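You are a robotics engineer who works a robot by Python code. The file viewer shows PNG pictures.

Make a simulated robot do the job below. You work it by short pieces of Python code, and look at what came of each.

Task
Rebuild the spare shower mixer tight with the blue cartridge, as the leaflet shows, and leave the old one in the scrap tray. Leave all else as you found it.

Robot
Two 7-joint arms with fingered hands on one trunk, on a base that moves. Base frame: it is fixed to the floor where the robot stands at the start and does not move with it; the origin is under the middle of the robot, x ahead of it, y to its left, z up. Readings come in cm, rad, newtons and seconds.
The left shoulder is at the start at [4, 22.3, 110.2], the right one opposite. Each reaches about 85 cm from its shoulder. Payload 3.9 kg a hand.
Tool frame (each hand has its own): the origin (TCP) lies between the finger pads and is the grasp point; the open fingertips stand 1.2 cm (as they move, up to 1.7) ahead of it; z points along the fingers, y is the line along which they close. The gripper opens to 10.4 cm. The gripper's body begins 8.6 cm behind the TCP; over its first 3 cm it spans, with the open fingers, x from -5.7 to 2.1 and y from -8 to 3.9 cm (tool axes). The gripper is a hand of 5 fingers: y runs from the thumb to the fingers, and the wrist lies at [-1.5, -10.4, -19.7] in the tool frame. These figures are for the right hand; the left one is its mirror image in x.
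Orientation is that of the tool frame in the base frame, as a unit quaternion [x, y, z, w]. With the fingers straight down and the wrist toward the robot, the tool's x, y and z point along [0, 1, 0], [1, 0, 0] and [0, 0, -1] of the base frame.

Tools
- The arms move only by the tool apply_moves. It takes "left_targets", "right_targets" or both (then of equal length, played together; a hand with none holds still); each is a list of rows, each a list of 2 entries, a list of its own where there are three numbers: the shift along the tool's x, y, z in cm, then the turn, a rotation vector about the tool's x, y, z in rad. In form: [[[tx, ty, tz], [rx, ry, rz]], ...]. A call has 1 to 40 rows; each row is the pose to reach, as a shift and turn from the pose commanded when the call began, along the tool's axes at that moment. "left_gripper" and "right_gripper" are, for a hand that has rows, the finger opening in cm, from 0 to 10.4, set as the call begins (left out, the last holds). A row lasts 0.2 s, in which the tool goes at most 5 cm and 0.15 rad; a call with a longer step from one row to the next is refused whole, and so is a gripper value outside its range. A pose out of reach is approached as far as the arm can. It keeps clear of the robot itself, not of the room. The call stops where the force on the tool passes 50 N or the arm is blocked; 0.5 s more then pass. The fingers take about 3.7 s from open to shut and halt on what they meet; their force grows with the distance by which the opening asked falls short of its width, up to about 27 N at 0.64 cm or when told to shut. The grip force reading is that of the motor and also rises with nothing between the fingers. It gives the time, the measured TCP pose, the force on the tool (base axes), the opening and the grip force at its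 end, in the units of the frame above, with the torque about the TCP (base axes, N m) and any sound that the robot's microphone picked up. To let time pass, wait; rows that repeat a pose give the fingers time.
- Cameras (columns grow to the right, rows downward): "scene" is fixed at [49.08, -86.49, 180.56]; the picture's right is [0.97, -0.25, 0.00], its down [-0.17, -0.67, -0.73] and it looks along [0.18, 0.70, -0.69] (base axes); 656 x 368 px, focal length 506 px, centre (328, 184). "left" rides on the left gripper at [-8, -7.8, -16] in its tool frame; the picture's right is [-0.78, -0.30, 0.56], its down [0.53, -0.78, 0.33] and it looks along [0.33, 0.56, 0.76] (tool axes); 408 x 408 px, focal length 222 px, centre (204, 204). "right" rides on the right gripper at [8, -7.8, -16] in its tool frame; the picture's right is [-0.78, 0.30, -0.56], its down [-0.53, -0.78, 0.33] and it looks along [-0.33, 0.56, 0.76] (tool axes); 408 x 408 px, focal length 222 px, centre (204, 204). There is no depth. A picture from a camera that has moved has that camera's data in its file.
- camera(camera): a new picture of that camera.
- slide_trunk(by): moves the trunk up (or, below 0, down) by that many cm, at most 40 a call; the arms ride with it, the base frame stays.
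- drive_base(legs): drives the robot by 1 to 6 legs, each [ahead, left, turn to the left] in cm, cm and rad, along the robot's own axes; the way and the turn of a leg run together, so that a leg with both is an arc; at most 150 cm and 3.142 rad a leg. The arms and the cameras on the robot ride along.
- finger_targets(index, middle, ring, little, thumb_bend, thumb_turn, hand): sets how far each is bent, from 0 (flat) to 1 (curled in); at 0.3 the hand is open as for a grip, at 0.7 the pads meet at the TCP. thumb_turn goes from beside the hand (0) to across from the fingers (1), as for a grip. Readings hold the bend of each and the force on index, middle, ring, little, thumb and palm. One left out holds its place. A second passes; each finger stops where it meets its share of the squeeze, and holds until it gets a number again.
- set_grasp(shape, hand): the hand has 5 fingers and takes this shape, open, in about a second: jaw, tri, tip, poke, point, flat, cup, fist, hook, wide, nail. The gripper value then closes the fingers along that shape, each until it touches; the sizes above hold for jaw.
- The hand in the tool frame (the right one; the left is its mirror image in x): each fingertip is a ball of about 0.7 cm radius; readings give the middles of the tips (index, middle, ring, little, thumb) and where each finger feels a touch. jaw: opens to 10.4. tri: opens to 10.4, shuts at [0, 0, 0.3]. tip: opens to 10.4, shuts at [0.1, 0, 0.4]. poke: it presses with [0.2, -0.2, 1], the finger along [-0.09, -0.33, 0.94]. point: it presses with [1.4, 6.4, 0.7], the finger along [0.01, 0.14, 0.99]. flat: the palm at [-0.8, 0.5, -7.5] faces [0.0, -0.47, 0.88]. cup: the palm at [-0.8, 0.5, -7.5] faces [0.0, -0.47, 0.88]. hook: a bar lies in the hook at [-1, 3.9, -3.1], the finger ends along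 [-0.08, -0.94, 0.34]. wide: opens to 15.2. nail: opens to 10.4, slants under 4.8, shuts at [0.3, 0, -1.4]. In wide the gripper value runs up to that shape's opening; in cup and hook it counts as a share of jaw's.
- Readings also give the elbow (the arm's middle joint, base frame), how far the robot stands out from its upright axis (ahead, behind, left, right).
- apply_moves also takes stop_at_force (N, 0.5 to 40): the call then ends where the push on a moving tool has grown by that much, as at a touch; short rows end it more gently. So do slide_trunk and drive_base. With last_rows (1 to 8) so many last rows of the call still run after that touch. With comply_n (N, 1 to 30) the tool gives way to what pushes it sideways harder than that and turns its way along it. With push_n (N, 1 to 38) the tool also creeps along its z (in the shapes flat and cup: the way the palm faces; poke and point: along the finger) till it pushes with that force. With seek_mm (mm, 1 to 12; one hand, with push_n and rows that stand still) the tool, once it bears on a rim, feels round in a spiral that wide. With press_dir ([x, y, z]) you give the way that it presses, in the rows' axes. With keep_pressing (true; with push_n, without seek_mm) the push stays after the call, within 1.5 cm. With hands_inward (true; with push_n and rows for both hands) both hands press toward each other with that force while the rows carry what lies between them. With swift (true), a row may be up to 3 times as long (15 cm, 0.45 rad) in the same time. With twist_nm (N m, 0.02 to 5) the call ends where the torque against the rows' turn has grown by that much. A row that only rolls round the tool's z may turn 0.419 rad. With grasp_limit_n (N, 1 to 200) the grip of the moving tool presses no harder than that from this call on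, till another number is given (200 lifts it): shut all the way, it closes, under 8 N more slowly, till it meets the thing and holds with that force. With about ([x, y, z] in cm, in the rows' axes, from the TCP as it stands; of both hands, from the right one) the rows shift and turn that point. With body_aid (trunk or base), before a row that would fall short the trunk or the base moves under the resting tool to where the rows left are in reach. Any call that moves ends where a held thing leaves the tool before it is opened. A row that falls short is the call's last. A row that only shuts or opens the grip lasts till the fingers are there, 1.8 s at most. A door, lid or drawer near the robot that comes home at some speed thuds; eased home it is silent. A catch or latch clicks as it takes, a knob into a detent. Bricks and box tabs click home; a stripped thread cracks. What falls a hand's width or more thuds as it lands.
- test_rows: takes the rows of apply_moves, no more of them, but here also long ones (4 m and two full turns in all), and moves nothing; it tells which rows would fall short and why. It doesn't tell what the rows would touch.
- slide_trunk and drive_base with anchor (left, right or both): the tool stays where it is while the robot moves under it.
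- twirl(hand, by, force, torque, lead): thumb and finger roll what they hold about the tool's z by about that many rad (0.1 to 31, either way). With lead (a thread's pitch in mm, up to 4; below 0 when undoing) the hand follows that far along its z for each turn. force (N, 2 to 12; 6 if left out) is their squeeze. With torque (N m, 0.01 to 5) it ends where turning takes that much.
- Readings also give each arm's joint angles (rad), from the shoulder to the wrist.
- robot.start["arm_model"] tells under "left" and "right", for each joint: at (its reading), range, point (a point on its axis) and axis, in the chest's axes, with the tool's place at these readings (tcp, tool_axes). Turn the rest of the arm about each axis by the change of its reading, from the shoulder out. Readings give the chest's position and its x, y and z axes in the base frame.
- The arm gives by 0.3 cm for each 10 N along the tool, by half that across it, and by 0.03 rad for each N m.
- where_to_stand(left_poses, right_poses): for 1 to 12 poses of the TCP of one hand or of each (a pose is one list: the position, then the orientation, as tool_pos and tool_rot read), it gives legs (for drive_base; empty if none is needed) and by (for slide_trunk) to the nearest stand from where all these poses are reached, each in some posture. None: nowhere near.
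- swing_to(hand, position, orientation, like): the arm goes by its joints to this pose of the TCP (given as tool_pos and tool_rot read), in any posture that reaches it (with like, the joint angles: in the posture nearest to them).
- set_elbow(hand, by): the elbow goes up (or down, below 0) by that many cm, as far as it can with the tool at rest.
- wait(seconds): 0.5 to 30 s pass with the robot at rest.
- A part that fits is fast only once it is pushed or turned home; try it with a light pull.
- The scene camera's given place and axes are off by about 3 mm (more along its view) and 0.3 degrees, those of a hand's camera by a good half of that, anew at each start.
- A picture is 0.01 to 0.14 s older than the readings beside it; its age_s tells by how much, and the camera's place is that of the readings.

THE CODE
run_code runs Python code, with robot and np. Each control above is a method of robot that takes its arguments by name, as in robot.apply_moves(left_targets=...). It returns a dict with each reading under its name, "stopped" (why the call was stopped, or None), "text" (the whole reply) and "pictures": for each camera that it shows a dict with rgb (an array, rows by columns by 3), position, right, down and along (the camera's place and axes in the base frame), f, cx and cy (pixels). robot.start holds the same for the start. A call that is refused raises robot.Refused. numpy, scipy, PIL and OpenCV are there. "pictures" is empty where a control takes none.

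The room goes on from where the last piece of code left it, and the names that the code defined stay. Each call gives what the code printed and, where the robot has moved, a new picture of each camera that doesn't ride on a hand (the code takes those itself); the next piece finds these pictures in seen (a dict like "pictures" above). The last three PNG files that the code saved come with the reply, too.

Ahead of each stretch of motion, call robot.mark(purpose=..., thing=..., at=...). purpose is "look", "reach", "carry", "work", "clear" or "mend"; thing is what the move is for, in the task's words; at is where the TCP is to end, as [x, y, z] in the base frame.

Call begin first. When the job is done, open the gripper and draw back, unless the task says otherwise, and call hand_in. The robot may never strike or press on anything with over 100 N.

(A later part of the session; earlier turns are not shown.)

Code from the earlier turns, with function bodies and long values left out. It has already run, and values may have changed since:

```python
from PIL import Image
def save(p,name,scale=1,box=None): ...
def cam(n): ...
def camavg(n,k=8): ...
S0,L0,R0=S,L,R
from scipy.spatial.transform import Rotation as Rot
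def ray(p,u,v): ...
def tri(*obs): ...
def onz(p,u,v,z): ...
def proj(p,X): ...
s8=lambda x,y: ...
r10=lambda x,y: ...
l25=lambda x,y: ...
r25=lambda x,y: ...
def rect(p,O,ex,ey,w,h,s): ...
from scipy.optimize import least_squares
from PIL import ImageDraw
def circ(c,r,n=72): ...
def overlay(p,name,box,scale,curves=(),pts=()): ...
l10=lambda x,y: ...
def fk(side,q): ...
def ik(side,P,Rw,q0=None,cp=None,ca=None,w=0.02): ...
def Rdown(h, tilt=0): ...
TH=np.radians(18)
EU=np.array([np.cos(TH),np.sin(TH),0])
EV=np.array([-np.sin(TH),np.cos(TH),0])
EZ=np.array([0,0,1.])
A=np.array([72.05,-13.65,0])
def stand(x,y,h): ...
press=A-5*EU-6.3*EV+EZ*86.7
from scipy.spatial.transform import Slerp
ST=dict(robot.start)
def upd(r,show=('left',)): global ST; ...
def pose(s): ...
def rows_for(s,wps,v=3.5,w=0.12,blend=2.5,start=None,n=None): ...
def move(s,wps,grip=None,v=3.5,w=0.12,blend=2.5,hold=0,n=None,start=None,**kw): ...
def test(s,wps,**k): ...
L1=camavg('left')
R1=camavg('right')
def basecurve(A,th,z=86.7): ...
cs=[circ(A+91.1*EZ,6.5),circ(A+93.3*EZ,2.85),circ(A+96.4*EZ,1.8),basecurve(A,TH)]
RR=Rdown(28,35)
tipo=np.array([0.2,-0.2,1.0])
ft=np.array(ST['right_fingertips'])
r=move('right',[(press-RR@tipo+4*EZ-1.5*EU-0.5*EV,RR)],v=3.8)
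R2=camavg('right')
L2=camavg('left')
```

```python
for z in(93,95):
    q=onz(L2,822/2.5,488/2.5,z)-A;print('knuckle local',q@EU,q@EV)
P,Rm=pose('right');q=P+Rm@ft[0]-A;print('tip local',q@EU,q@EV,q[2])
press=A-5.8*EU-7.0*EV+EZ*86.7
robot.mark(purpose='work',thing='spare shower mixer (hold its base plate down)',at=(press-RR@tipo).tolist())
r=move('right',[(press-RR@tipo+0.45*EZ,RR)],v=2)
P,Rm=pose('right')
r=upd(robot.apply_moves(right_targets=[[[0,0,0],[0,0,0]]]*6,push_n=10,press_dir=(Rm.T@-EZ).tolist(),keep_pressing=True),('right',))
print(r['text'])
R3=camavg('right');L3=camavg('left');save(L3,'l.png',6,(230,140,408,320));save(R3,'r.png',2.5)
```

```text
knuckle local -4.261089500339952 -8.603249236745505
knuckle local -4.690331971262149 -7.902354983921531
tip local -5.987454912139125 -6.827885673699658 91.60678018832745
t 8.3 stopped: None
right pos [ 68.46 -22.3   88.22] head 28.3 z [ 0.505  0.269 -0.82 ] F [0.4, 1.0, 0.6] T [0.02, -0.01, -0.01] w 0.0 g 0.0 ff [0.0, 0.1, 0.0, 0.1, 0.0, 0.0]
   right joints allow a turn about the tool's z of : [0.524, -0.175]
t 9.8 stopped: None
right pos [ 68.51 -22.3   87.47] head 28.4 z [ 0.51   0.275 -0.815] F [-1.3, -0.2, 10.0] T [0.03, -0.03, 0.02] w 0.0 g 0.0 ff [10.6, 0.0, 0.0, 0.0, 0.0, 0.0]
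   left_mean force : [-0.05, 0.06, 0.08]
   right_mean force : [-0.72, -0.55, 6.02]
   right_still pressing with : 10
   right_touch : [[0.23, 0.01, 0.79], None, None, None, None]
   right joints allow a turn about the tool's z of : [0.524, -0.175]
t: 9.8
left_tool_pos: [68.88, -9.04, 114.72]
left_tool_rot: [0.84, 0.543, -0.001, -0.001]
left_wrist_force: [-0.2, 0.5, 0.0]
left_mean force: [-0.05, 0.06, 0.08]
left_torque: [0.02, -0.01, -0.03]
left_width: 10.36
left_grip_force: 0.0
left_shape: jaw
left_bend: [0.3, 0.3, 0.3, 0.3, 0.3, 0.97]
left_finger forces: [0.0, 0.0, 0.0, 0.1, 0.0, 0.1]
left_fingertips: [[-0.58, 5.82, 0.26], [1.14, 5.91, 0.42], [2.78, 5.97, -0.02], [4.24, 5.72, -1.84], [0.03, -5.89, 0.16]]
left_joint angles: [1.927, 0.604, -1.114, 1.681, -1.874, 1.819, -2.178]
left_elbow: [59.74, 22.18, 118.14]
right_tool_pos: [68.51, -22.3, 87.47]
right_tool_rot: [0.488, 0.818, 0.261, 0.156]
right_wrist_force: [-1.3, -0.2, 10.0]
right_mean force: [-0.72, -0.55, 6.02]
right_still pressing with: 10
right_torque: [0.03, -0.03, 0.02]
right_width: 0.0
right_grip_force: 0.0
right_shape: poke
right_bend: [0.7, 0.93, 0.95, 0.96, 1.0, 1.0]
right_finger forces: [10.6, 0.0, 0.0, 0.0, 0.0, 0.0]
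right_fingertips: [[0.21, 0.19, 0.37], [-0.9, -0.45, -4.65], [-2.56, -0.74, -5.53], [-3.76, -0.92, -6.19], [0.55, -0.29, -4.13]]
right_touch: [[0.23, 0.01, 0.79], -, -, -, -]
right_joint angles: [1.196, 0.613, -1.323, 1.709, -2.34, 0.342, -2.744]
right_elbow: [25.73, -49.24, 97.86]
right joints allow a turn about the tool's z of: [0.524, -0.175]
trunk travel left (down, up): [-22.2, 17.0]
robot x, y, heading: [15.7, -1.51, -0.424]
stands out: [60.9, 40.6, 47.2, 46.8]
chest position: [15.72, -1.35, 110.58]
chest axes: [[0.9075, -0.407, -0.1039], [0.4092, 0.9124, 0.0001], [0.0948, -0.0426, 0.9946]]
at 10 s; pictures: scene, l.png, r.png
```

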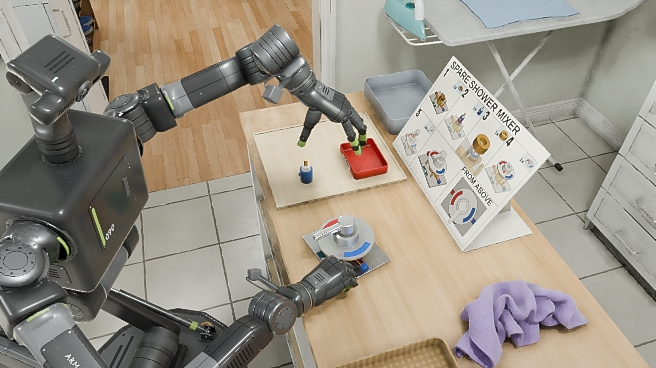

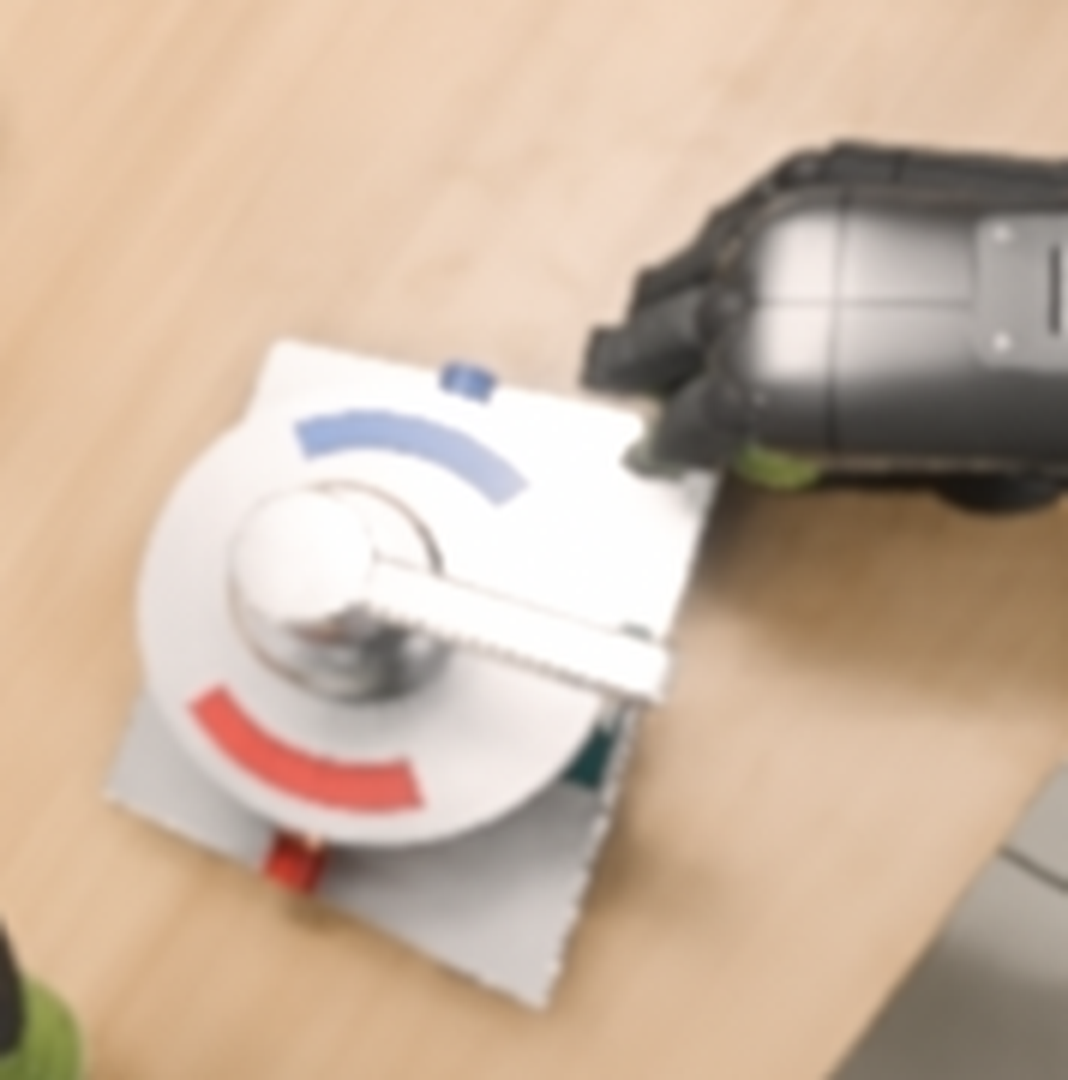

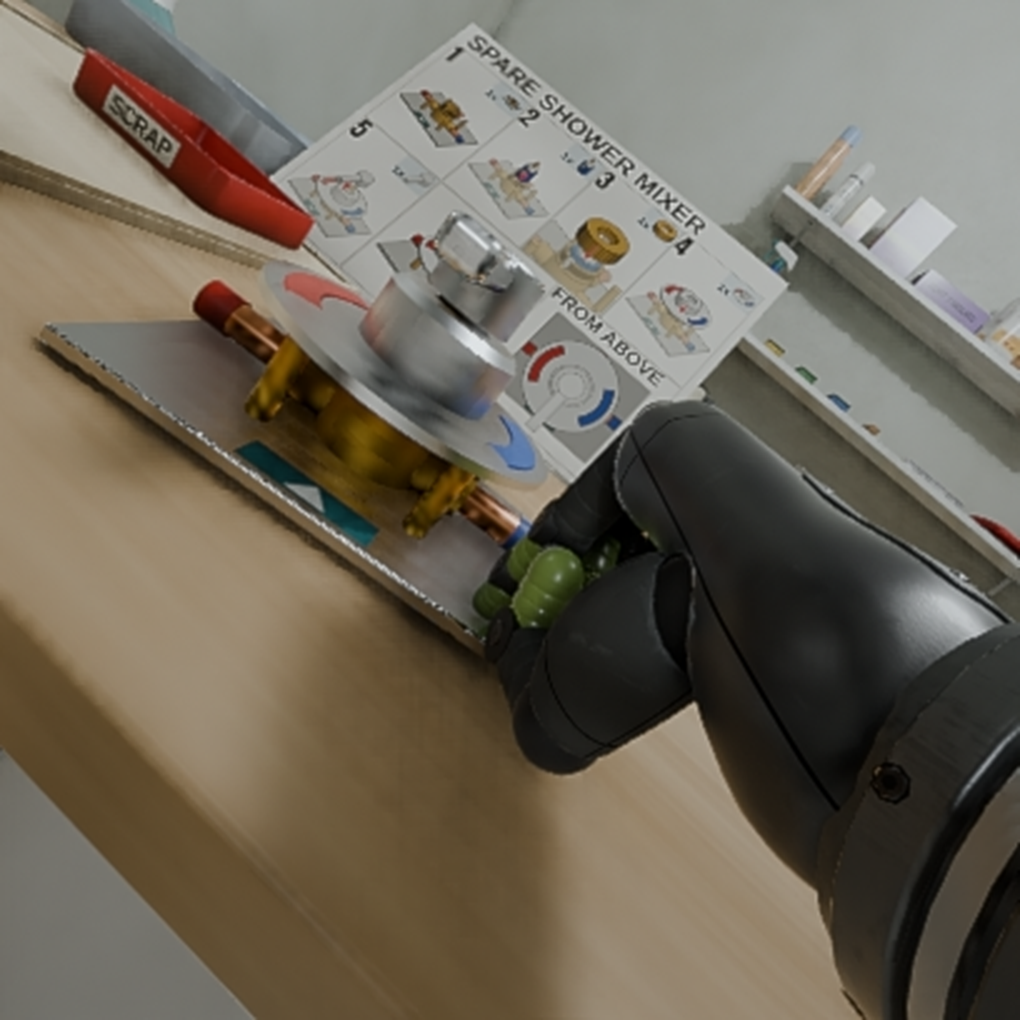

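```python
def side(p,name,C,zr=(86,100),hw=8,s=70,grid=True):
    d=np.array(C[:2])-np.array(p['position'][:2]);d/=np.linalg.norm(d)
    ex=np.array([d[1],-d[0],0]);O=np.r_[C[:2],zr[1]]-hw*ex
    q=dict(p);q['rgb']=255*(np.asarray(p['rgb'],float)/255)**0.7
    im=Image.fromarray(rect(q,O,ex,-EZ,2*hw,zr[1]-zr[0],s));dr=ImageDraw.Draw(im)
    for z in range(int(np.ceil(zr[0])),int(zr[1])+1):
        y=(zr[1]-z)*s;dr.text((2,y-11),str(z),fill='yellow')
        for x in range(-int(hw),int(hw)+1):
            X=(x+hw)*s;c='red' if x==0 else 'lime'
            if grid:dr.line([X-3,y,X+3,y],fill=c);dr.line([X,y-3,X,y+3],fill=c)
    im.save(name);return ex
side(R3,'a.png',A)
robot.mark(purpose='reach',thing='lever of the mixer',at=[72,-13.6,95.4])
r=upd(robot.set_grasp(shape='tri',hand='left'));print(ST['left_fingertips'])
r=move('left',[(A+100*EZ,Rdown(-57))],grip=6.0)
print(ST['left_fingertips'],ST['left_joint angles'])
R4=camavg('right');L4=camavg('left');save(L4,'l.png',2.5);side(R4,'r.png',A,(86,104),9,60)
```

```text
t 10.7 stopped: None
left pos [ 68.88  -9.03 114.73] head -24.2 z [-0.003  0.001 -1.   ] F [-1.4, -0.3, 0.0] T [-0.01, 0.03, 0.01] w 10.2 g 0.0 ff [0.1, 0.0, 0.0, 0.0, 0.0, 0.0]
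   right_still pressing with : 10
   right_touch : [[0.23, -0.17, 0.67], None, None, None, None]
[[-0.92, 5.8, 0.28], [0.9, 5.82, 0.42], [2.5, -0.69, -5.28], [3.59, -0.86, -5.66], [0.03, -5.89, 0.16]]
t 13.0 stopped: None
left pos [ 72.21 -13.38 100.15] head -57.0 z [-0.001 -0.002 -1.   ] F [0.3, -0.3, 0.7] T [0.0, -0.02, 0.02] w 5.92 g 0.2 ff [0.0, 0.0, 0.0, 0.1, 0.0, 0.1]
   right_still pressing with : 10
   right_touch : [[0.16, -0.21, 0.62], None, None, None, None]
   left joints allow a turn about the tool's z of : [0.175, -2.618]
[[-0.88, 3.68, 0.42], [0.87, 3.7, 0.46], [2.44, -0.71, -5.52], [3.62, -0.77, -6.28], [-0.01, -3.82, 0.25]] [1.592, 0.663, -1.145, 1.648, -1.845, 1.346, -2.768]
at 13 s; pictures: scene, a.png, l.png, r.png
```

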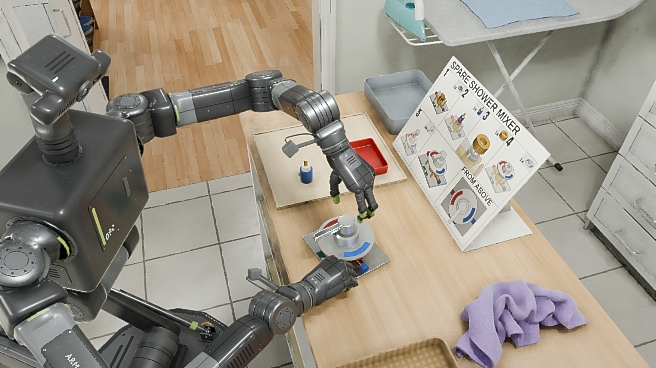

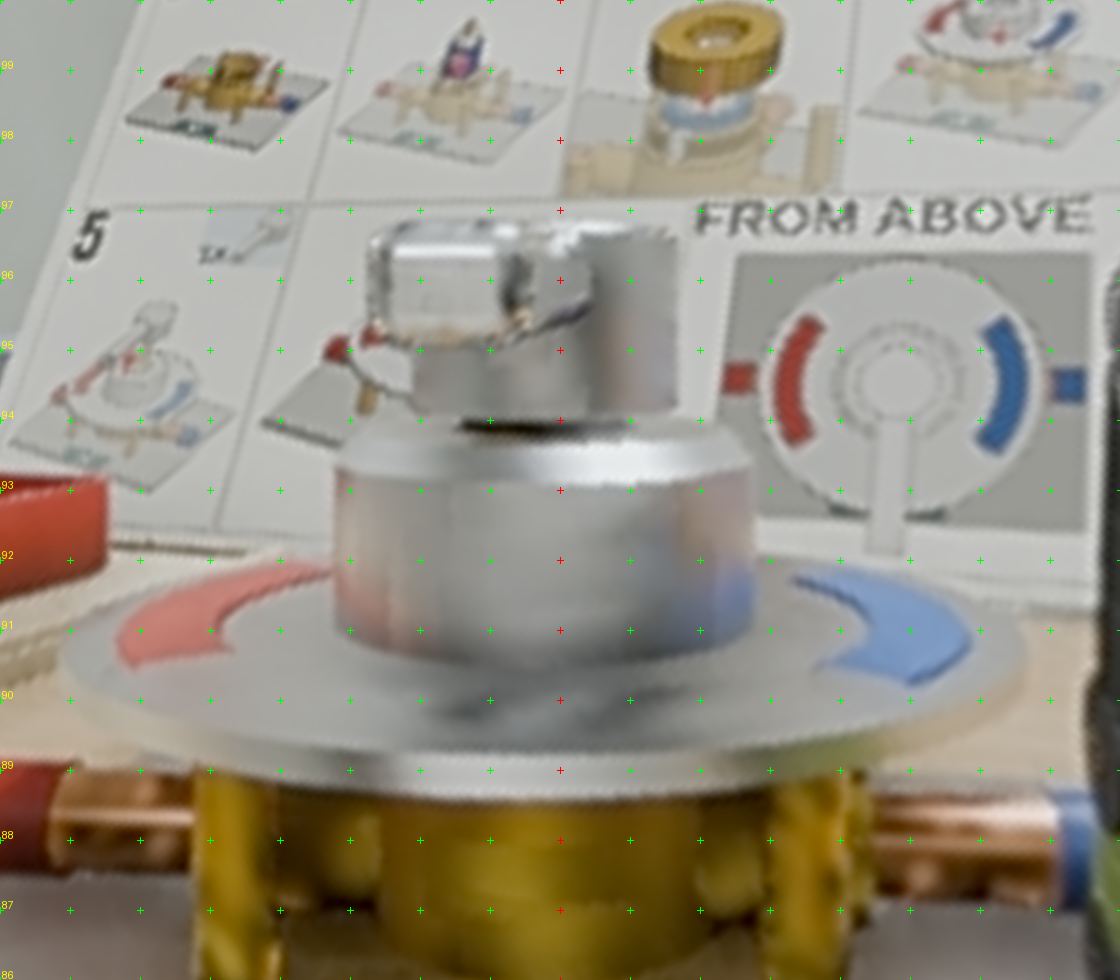

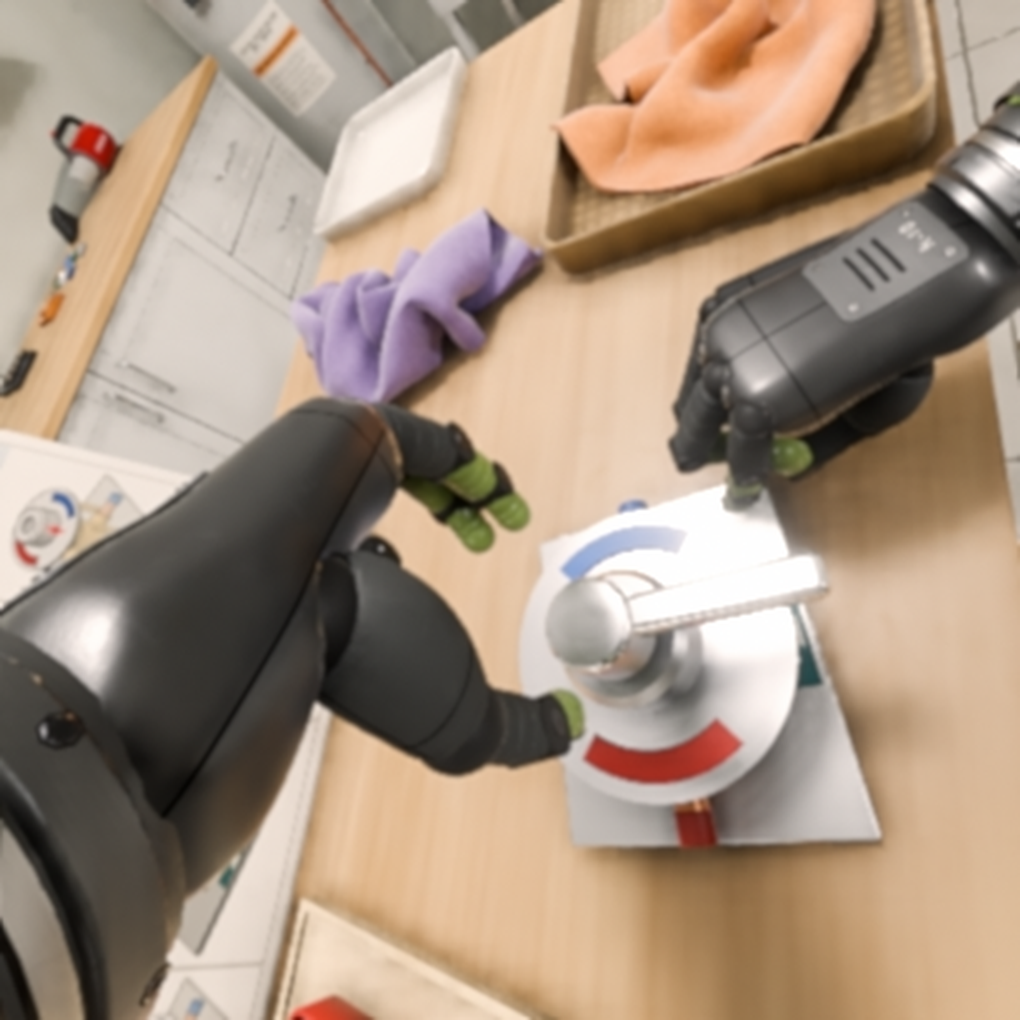

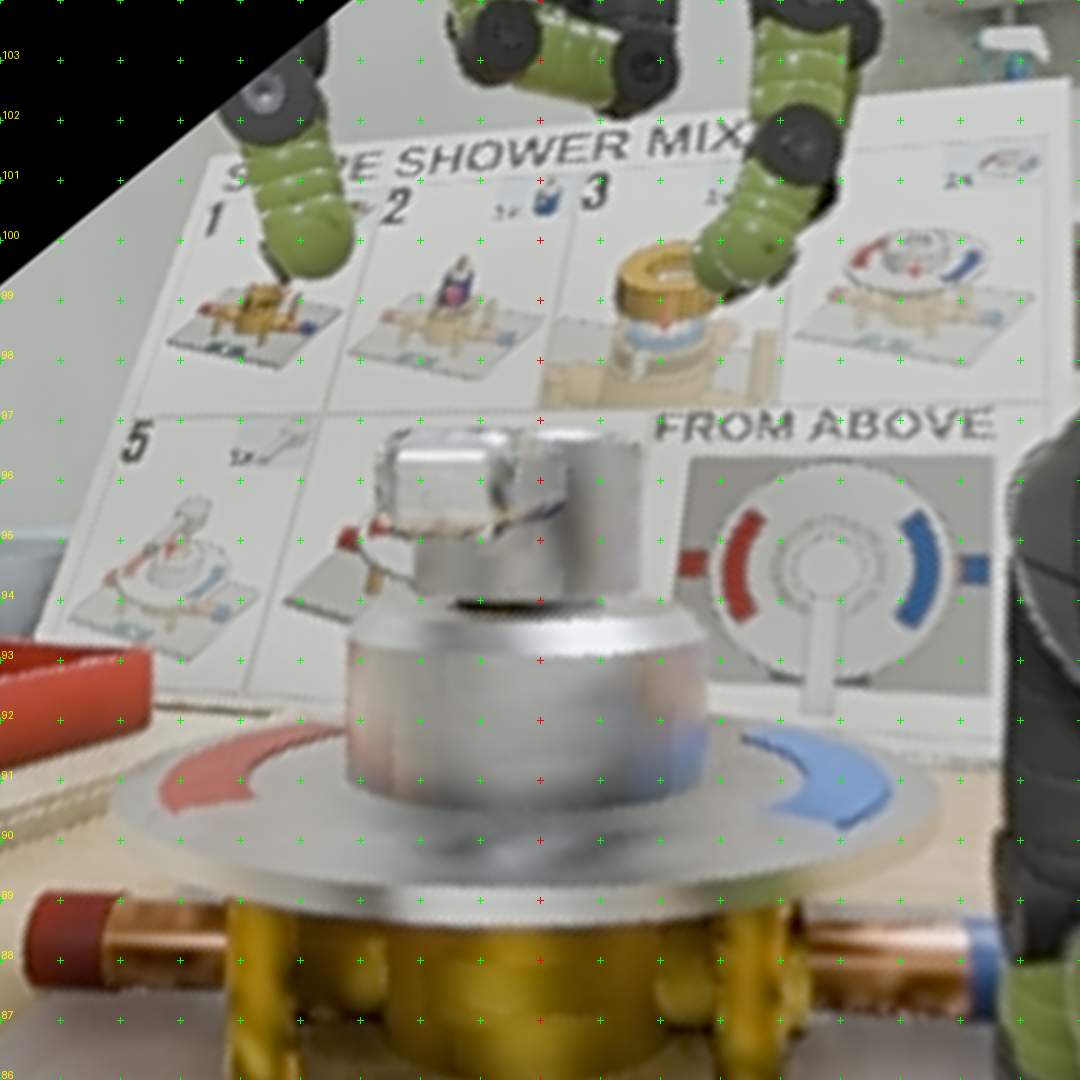

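```python
def tips(s='left'):
    P,Rm=pose(s);return P+np.array(ST[s+'_fingertips'])@Rm.T
def ball(p,c,r=0.7):
    d=c-np.array(p['position']);d/=np.linalg.norm(d);a=np.cross(d,[0.3,0.2,1]);a/=np.linalg.norm(a);b=np.cross(d,a)
    t=np.linspace(0,2*np.pi,40)[:,None];return c+r*(a*np.cos(t)+b*np.sin(t))
A=np.array([71.95,-13.47,0])
tp=tips()
cs=[circ(A+91.1*EZ,6.6),circ(A+91.1*EZ,3.0),circ(A+96.6*EZ,1.9),basecurve(A,TH,86.8)]
overlay(L4,'a.png',(170,180,365,350),6,cs+[ball(L4,tp[i]) for i in(0,1,4)])
overlay(R4,'b.png',(90,0,290,210),5,cs+[ball(R4,tp[i]) for i in(0,1,4)])
print(L4['position'],R4['position'])
```

```text
[ 61.29 -11.1  116.24] [ 50.98 -22.64  96.02]
at 13 s; pictures: a.png, b.png
```

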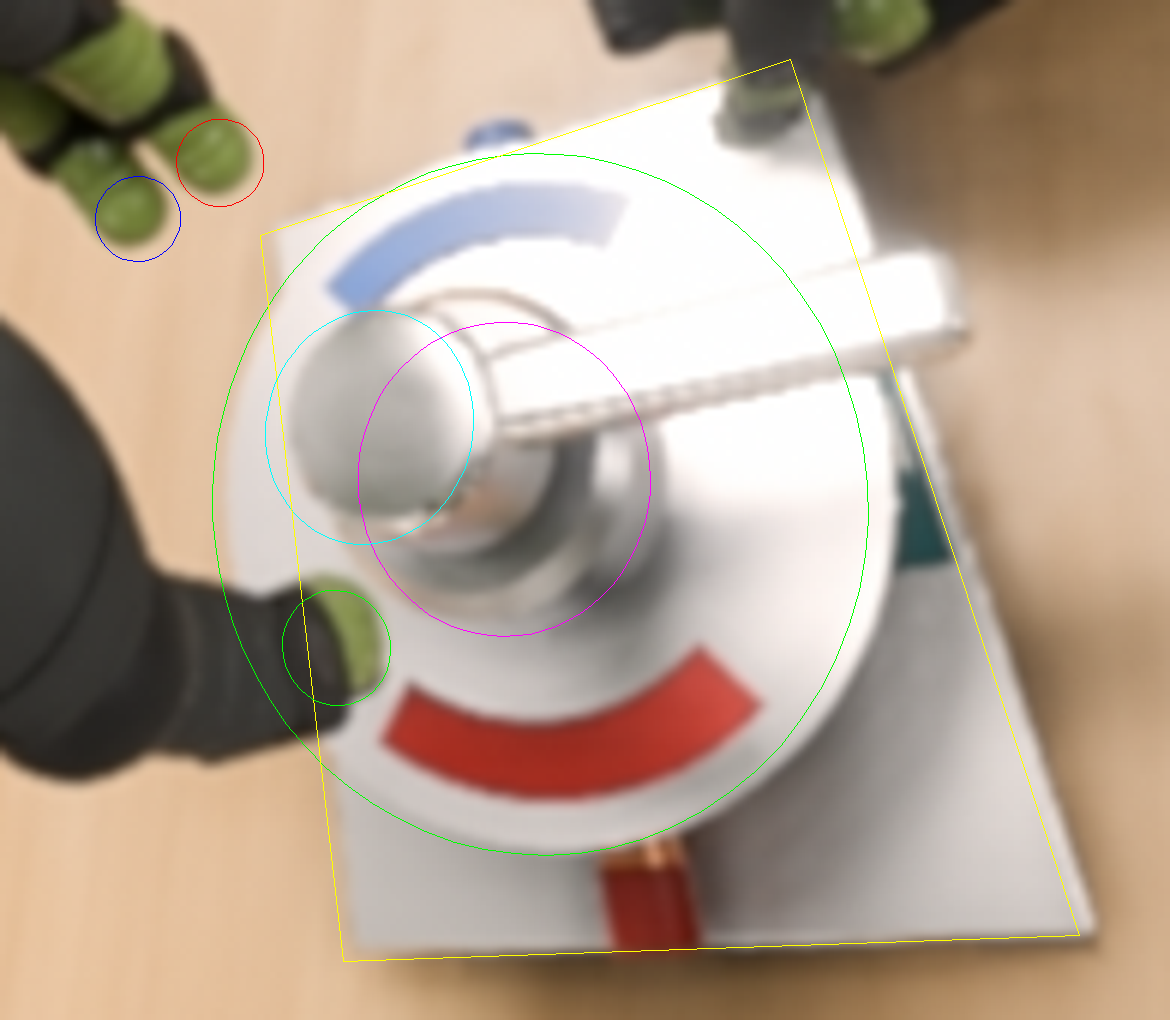

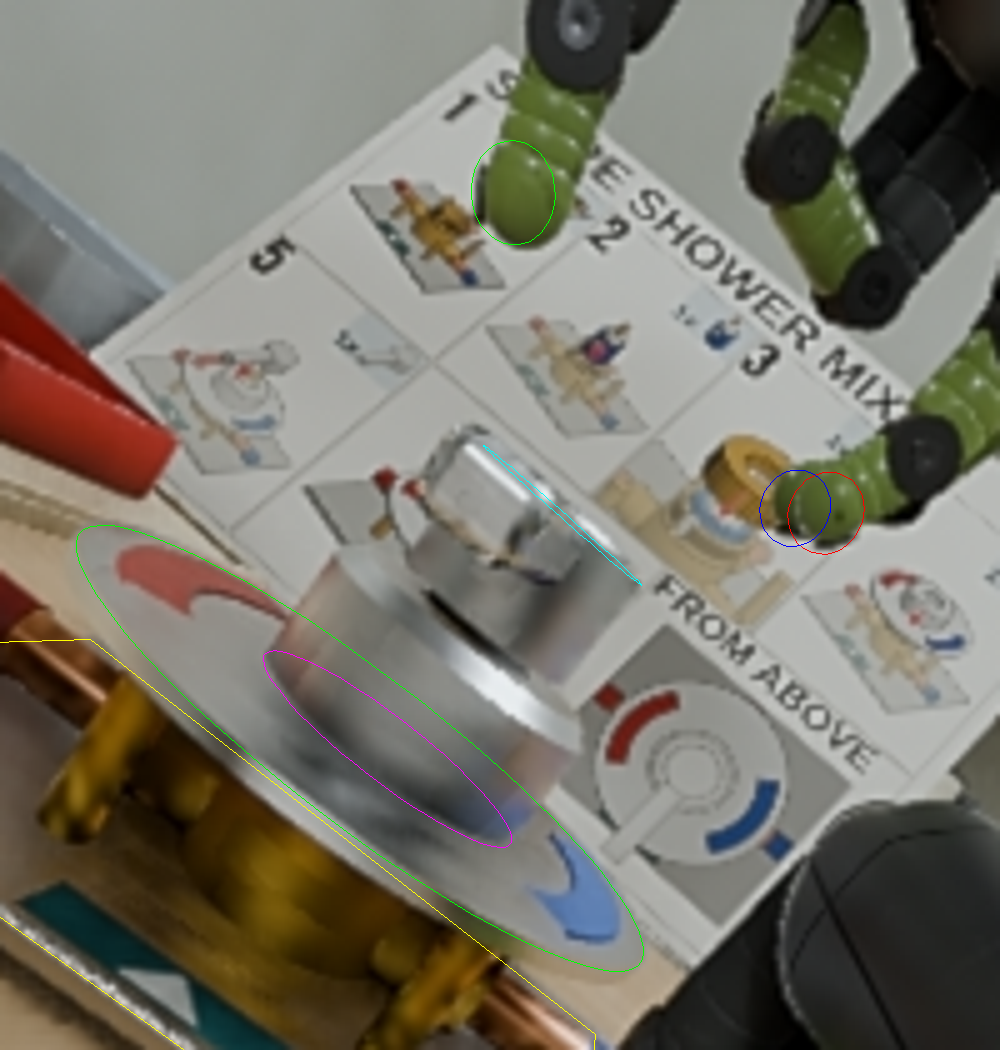

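```python
overlay(R2,'a.png',(0,120,210,300),6)
overlay(R4,'b.png',(0,80,230,270),5.5)
```

```text
at 13 s; pictures: a.png, b.png
```

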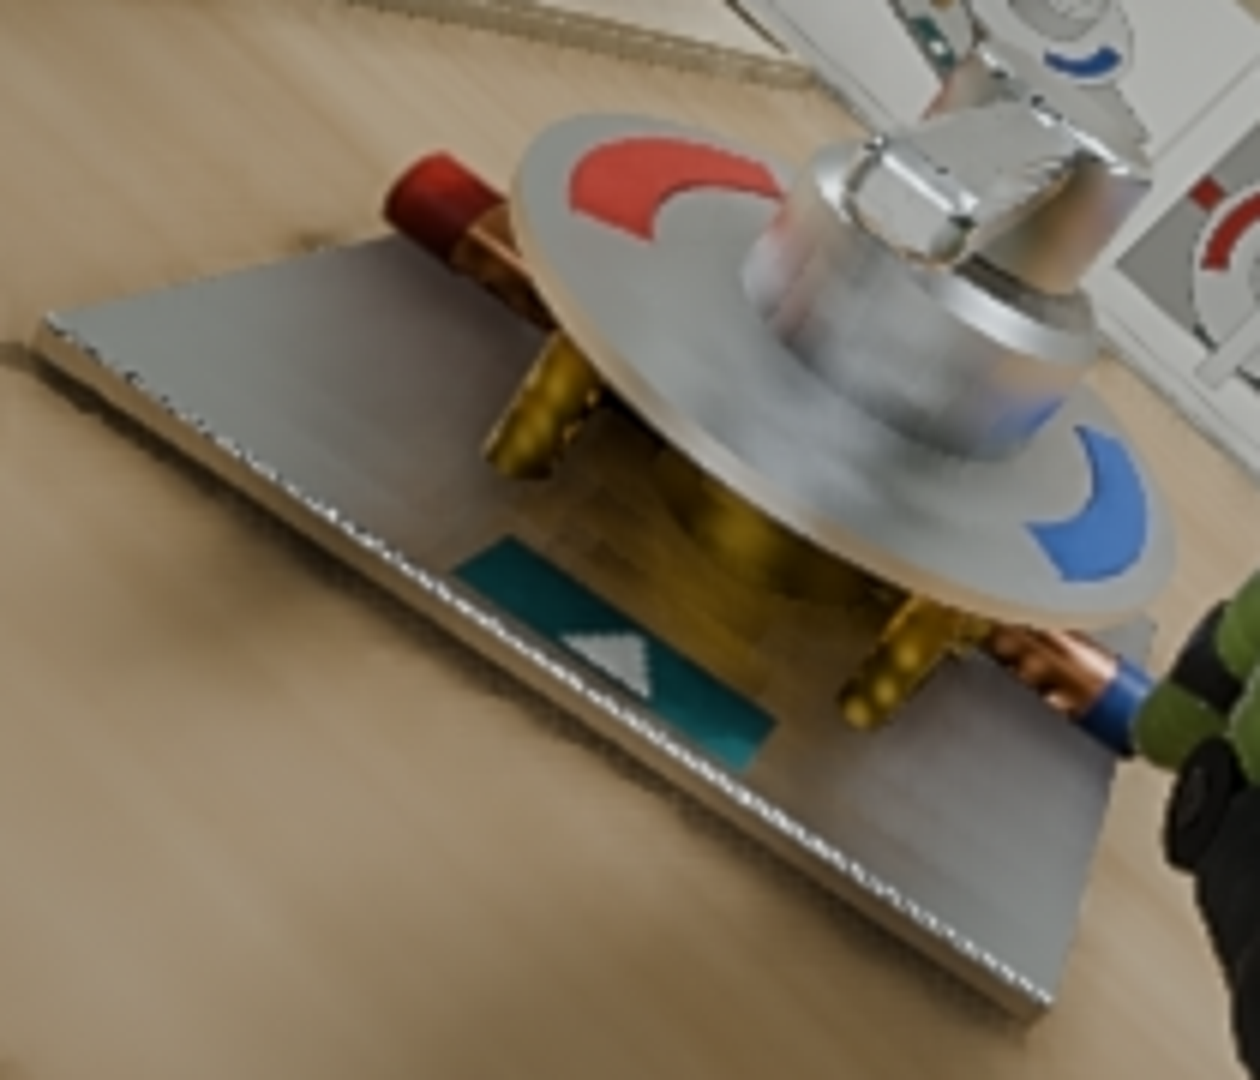

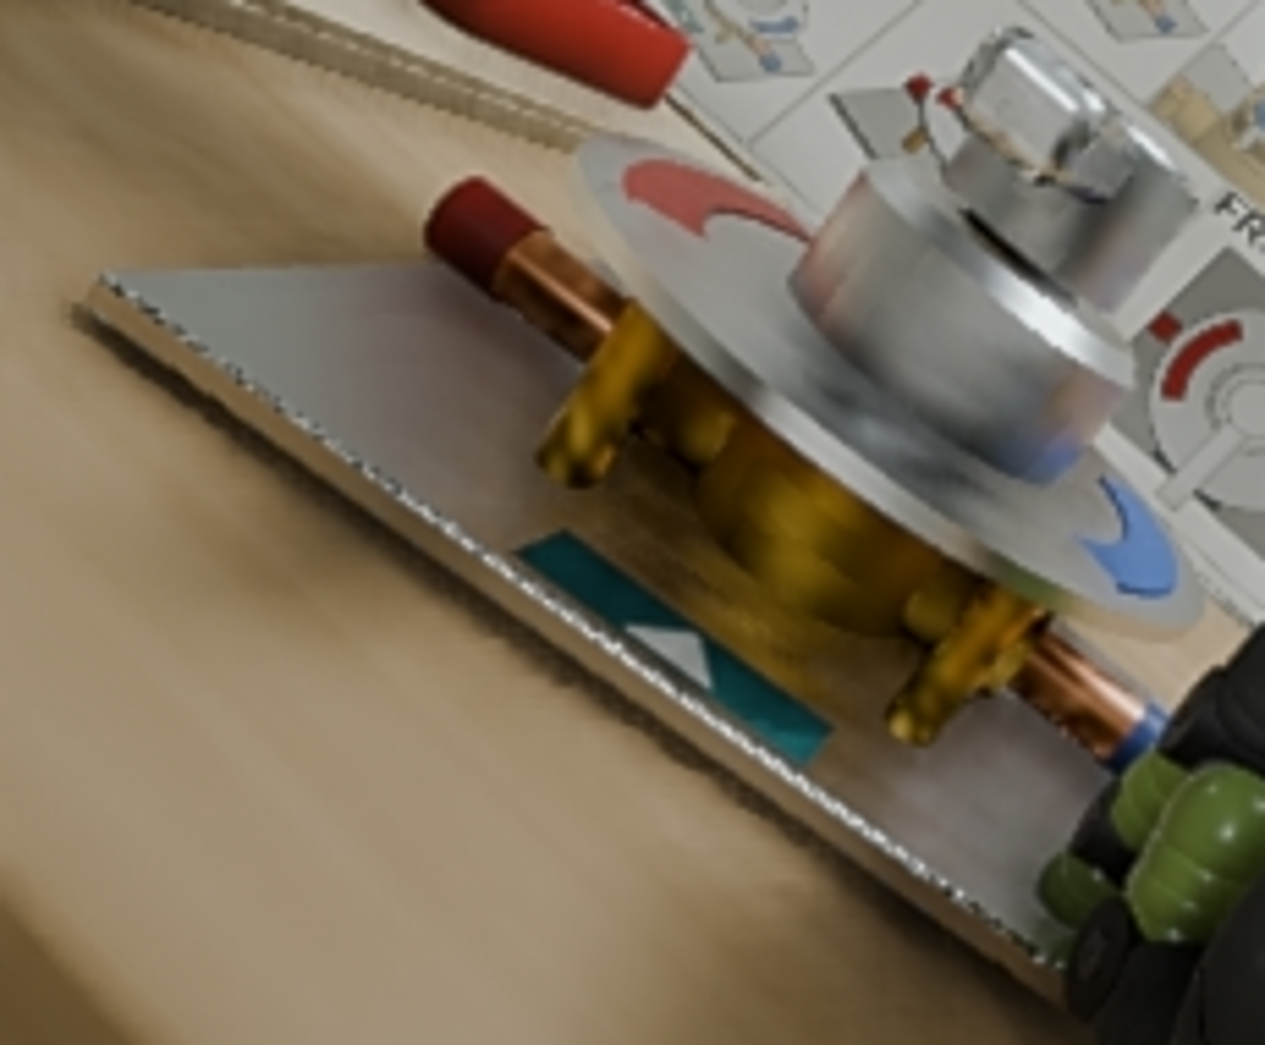

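```python
def corr(p,c):
    M=np.array([p['right'],p['down'],p['along']],float).T
    q=dict(p);q['position']=np.array(p['position'])+M@c[:3];M2=M@Rot.from_rotvec(c[3:6]).as_matrix()
    q['right'],q['down'],q['along']=M2.T;return q
OB=[]
def add(p,k,box,s,**pts):
    for n,(x,y) in pts.items():OB.append((p,k,n,np.array([box[0]+x/s,box[1]+y/s])))
add(L0,0,(305,50),10,rfo=(322,597),rfi=(403,560),rno=(700,720),rni=(706,660),fl=(75,818),nl=(725,1120))
add(L1,0,(240,190),9,rfo=(190,610),rfi=(243,578),rni=(524,693),rno=(547,762),bfo=(349,186),bfi=(370,243),bno=(707,280),bni=(652,315),fl=(66,748),nl=(728,1062),nr=(1008,205),fr=(322,62))
add(L4,0,(170,180),6,rfo=(378,742),rfi=(410,681),rni=(701,643),rno=(764,706),bfo=(324,287),bno=(630,197),bni=(610,248),fl=(358,945),nl=(1097,927),fr=(275,230),t0=(213,155),t1=(130,209))
add(R0,1,(80,90),10,rfo=(455,185),rfi=(495,233),rno=(383,440),rni=(440,428),bfo=(845,370),bno=(812,613),bni=(777,572),nl=(98,612),nr=(862,885),fl=(265,125),fr=(925,438))
add(R2,1,(0,120),6,nl=(45,315),nr=(1055,1003),rno=(570,207),rni=(653,240),bni=(1026,524),bno=(1065,580),bfi=(1076,426))
add(R4,1,(0,80),5.5,nl=(100,273),rni=(703,236),bno=(1120,590))
add(R4,1,(90,0),5,t4=(526,198),t0=(831,505))
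add(R1,1,(0,65),10,nr=(252,780),fr=(148,120))
add(S0,2,(285,130),8,nl=(138,865),nr=(443,1255),fr=(845,1043),bfo=(684,908),bno=(472,1018),bni=(472,978))
def model(x):
    ax,ay,th,zb,zp,ro,ri,al,hu,hv=x[:10]
    Rz=Rot.from_euler('z',th).as_matrix();m={}
    for n,(a,b) in dict(fl=(1,1),fr=(1,-1),nl=(-1,1),nr=(-1,-1)).items():m[n]=Rz@[a*hu,b*hv,0]+[ax,ay,zb]
    for c,sv in(('r',1),('b',-1)):
        for f,su in(('f',1),('n',-1)):
            for o,rr in(('o',ro),('i',ri)):m[c+f+o]=Rz@[su*rr*np.sin(al),sv*rr*np.cos(al),0]+[ax,ay,zp]
    for i in(0,1,4):m['t%d'%i]=tp[i]
    return m
def res(x):
    m=model(x);cs=x[10:28].reshape(3,6);out=[]
    for p,k,n,uv in OB:
        X=m[n]
        if p is L0 or p is R0: X=Rot.from_euler('z',x[30]).as_matrix()@X+[x[28],x[29],0]
        out+=list((proj(corr(p,cs[k]),X)-uv)/0.5)
    for k in range(3):out+=list(cs[k]/(np.array([.17]*3+[.003]*3)*(1.8 if k==2 else 1)))
    out+=[(x[3]-86.83)/.1,x[28]/.3,x[29]/.3,x[30]/.005]
    return np.array(out)
x0=np.r_[71.8,-13.5,TH,86.8,91.1,5.8,4.6,.66,7,8.5,np.zeros(21)]
sol=least_squares(res,x0);print(sol.x[:10],np.degrees(sol.x[2]));print(sol.x[10:28].reshape(3,6),sol.x[28:]);print(np.sqrt(np.mean(sol.fun**2)))
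CC=sol.x[10:28].reshape(3,6)
print([(n,np.round(e*.5,1).tolist()) for (p,k,n,uv),e in zip(OB,sol.fun[:2*len(OB)].reshape(-1,2)) if np.abs(e).max()>1.6])
```

```text
[ 71.52  -13.498   0.312  86.707  91.047   5.871   4.595   0.648   6.929
   8.417] 17.891264001829484
[[ 0.117  0.055  0.013 -0.005  0.    -0.001]
 [-0.058  0.177 -0.294 -0.002 -0.002 -0.005]
 [-0.118  0.062  0.066 -0.001 -0.006  0.001]] [ 0.007 -0.089 -0.   ]
0.8942338448934037
[('bno', [1.2, -0.2]), ('bno', [0.7, -0.9]), ('nl', [-0.8, -0.4]), ('rno', [1.2, -0.1]), ('bfi', [1.0, -0.0]), ('nl', [-1.2, -0.3]), ('rni', [-0.1, 1.1]), ('bno', [-1.4, -0.6]), ('t4', [-0.5, -0.9]), ('t0', [-0.2, 1.0]), ('fr', [-0.8, -0.0])]
at 13 s; pictures: none, as the robot has not moved
```

```python
A=np.array([71.55,-13.5,0])
def look(k=6):
    global Lc,Rc
    Lc=corr(camavg('left',k),CC[0]);Rc=corr(camavg('right',k),CC[1]);return Lc,Rc
def gripcirc(rt=(0.62,0.62,0.72)):
    f=np.array(ST['left_fingertips'])[[0,1,4]]
    s=least_squares(lambda x:np.linalg.norm(f[:,:2]-x[:2],axis=1)-np.array(rt)-x[2],[0,0,2]).x
    P,Rm=pose('left');c=P+Rm@[s[0],s[1],0.35]
    print('tips',f.tolist(),'centre(tool)',s[:2],'r',round(s[2],2),'base',c);return c
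r=move('left',[(A+98*EZ,Rdown(-57)),(A+95.7*EZ,None)],grip=5.0,v=2,blend=1)
P,Rm=pose('left')
r=move('left',[(A+95.7*EZ,Rdown(-57))],grip=0,hold=3,grasp_limit_n=18)
gripcirc()
look();save(Lc,'l.png',5,(150,150,370,350));side(Rc,'r.png',A,(86,104),9,60)
```

```text
t 14.3 stopped: None
left pos [ 71.45 -13.61  95.68] head -57.0 z [ 0.005  0.004 -1.   ] F [0.0, 0.4, 0.7] T [0.0, 0.0, -0.02] w 4.95 g 0.0 ff [0.0, 0.0, 0.1, 0.1, 0.0, 0.1]
   right_still pressing with : 10
   right_touch : [[0.26, -0.1, 0.74], None, None, None, None]
   left joints allow a turn about the tool's z of : [0.175, -2.967]
t 15.6 stopped: None
left pos [ 71.6  -13.44  95.9 ] head -57.1 z [ 0.006  0.002 -1.   ] F [0.7, 0.6, -0.4] T [-0.04, -0.06, 0.03] w 3.08 g 13.1 ff [5.2, 5.5, 0.0, 0.0, 10.4, 0.1]
   left_mean force : [0.39, -0.36, 0.23]
   left_touch : [[-0.66, 1.76, 0.28], [0.73, 1.77, 0.45], None, None, [-0.07, -1.87, 0.2]]
   right_mean force : [-3.52, -1.32, 9.52]
   right_still pressing with : 10
   right_touch : [[0.22, -0.03, 0.68], None, None, None, None]
   left joints allow a turn about the tool's z of : [0.175, -2.793]
tips [[-0.92, 2.26, 0.36], [0.83, 2.14, 0.39], [0.02, -2.37, 0.31]] centre(tool) [-0.193  0.049] r 1.71 base [ 71.467 -13.585  95.549]
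at 16 s; pictures: scene, l.png, r.png
```

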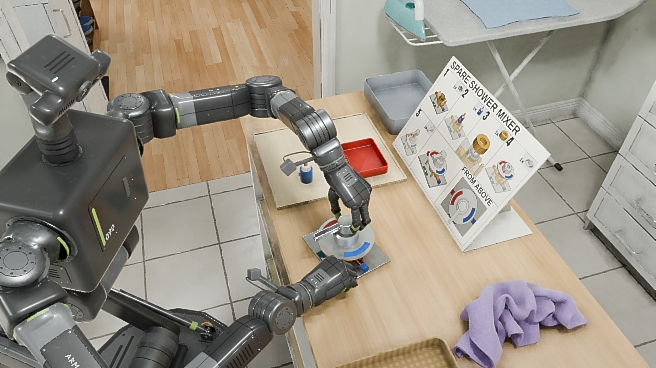

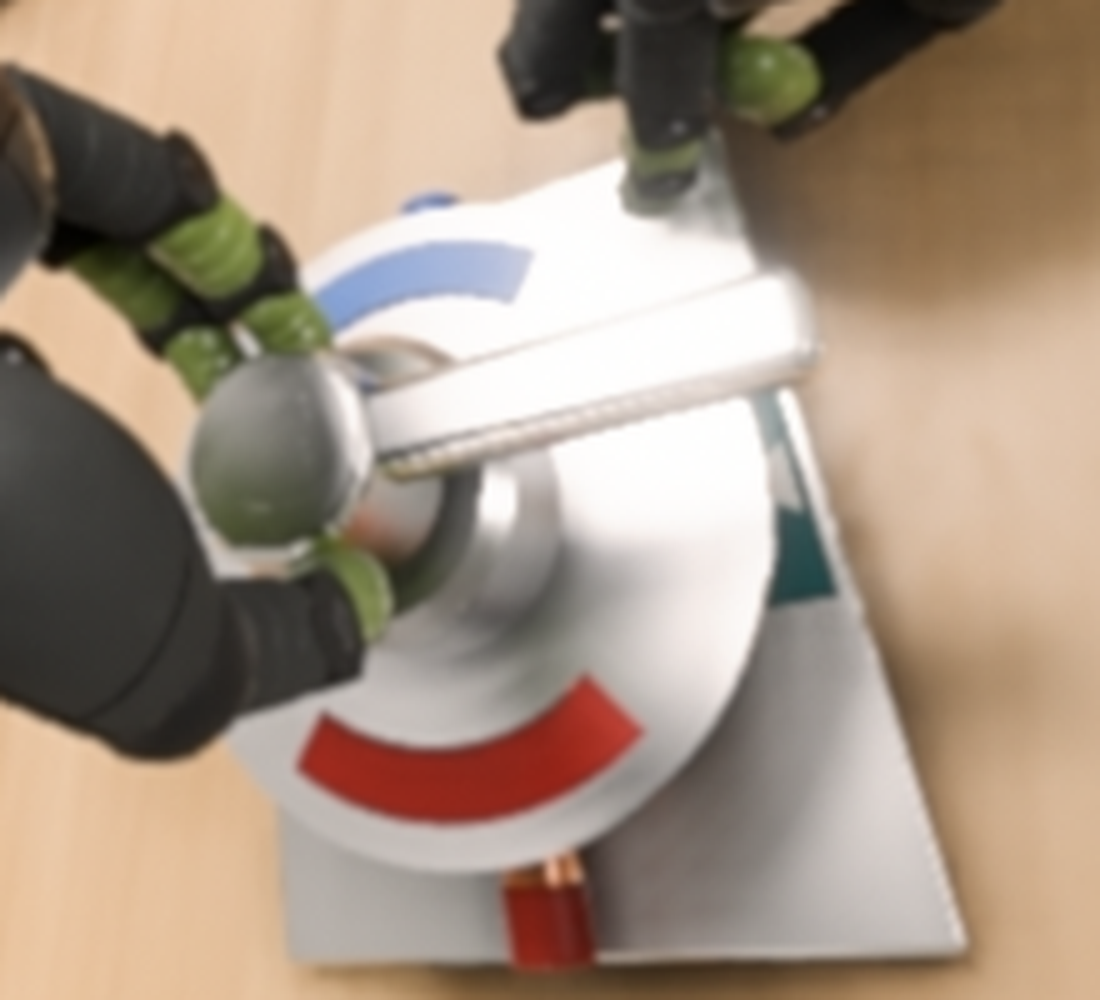

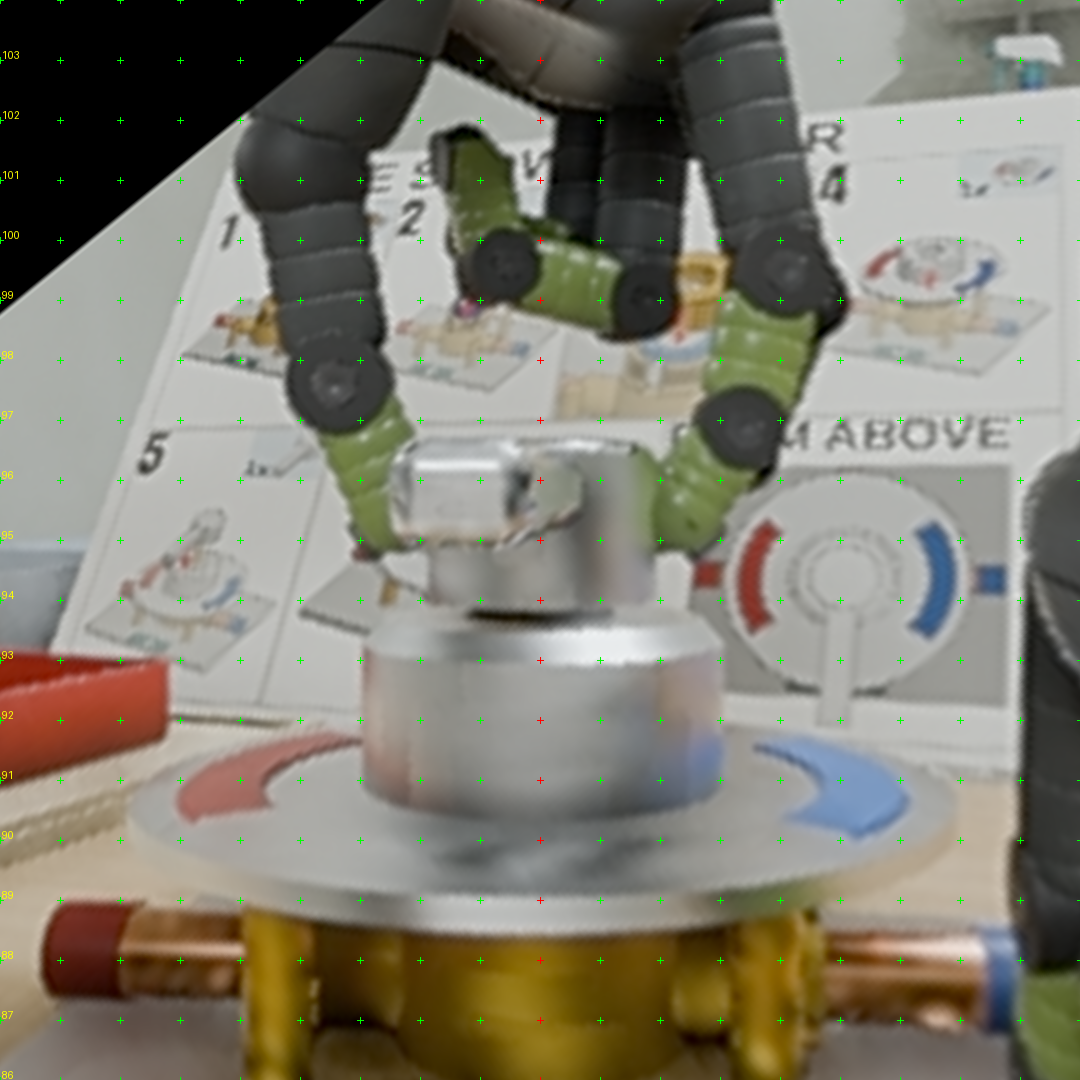

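```python
LEV_G=pose('left');LEV_ft=np.array(ST['left_fingertips']);LEV_L,LEV_R=Lc,Rc
def rel(ds,s='left',grip=None,yaws=None,**kw):
    P,Rm=pose(s);rows=[]
    for i,d in enumerate(ds):
        d=np.array([0,0,d]) if np.isscalar(d) else np.array(d,float)
        rows.append([(Rm.T@d).tolist(),(Rm.T@EZ*(0 if yaws is None else yaws[i])).tolist()])
    a={s+'_targets':rows}
    if grip is not None:a[s+'_gripper']=grip
    return upd(robot.apply_moves(**a,**kw),(s,))
robot.mark(purpose='work',thing='lever of the mixer (pull it off)',at=[71.6,-13.45,98.9])
r=rel([.15,.3,.45,.6,.8,1.1,1.5,2,2.5,3],stop_at_force=14)
gripcirc()
look();save(Lc,'l.png',5,(150,150,370,350));side(Rc,'r.png',A,(86,104),9,60)
```

```text
t 17.9 stopped: None
left pos [ 71.54 -13.48  98.8 ] head -57.2 z [-0.001 -0.002 -1.   ] F [0.0, -0.7, -1.5] T [0.02, -0.05, 0.03] w 2.92 g 17.9 ff [8.8, 7.6, 0.0, 0.1, 16.5, 0.0]
   left_touch : [[-0.75, 1.71, 0.29], [0.83, 1.5, 0.38], None, None, [-0.07, -1.87, 0.29]]
   right_still pressing with : 10
   right_touch : [[0.23, 0.06, 0.72], None, None, None, None]
   left joints allow a turn about the tool's z of : [0.175, -2.793]
   heard : pop
tips [[-0.92, 2.26, 0.36], [0.98, 2.05, 0.46], [0.02, -2.37, 0.31]] centre(tool) [-0.203  0.046] r 1.71 base [ 71.394 -13.63   98.451]
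at 18 s; pictures: scene, l.png, r.png
```

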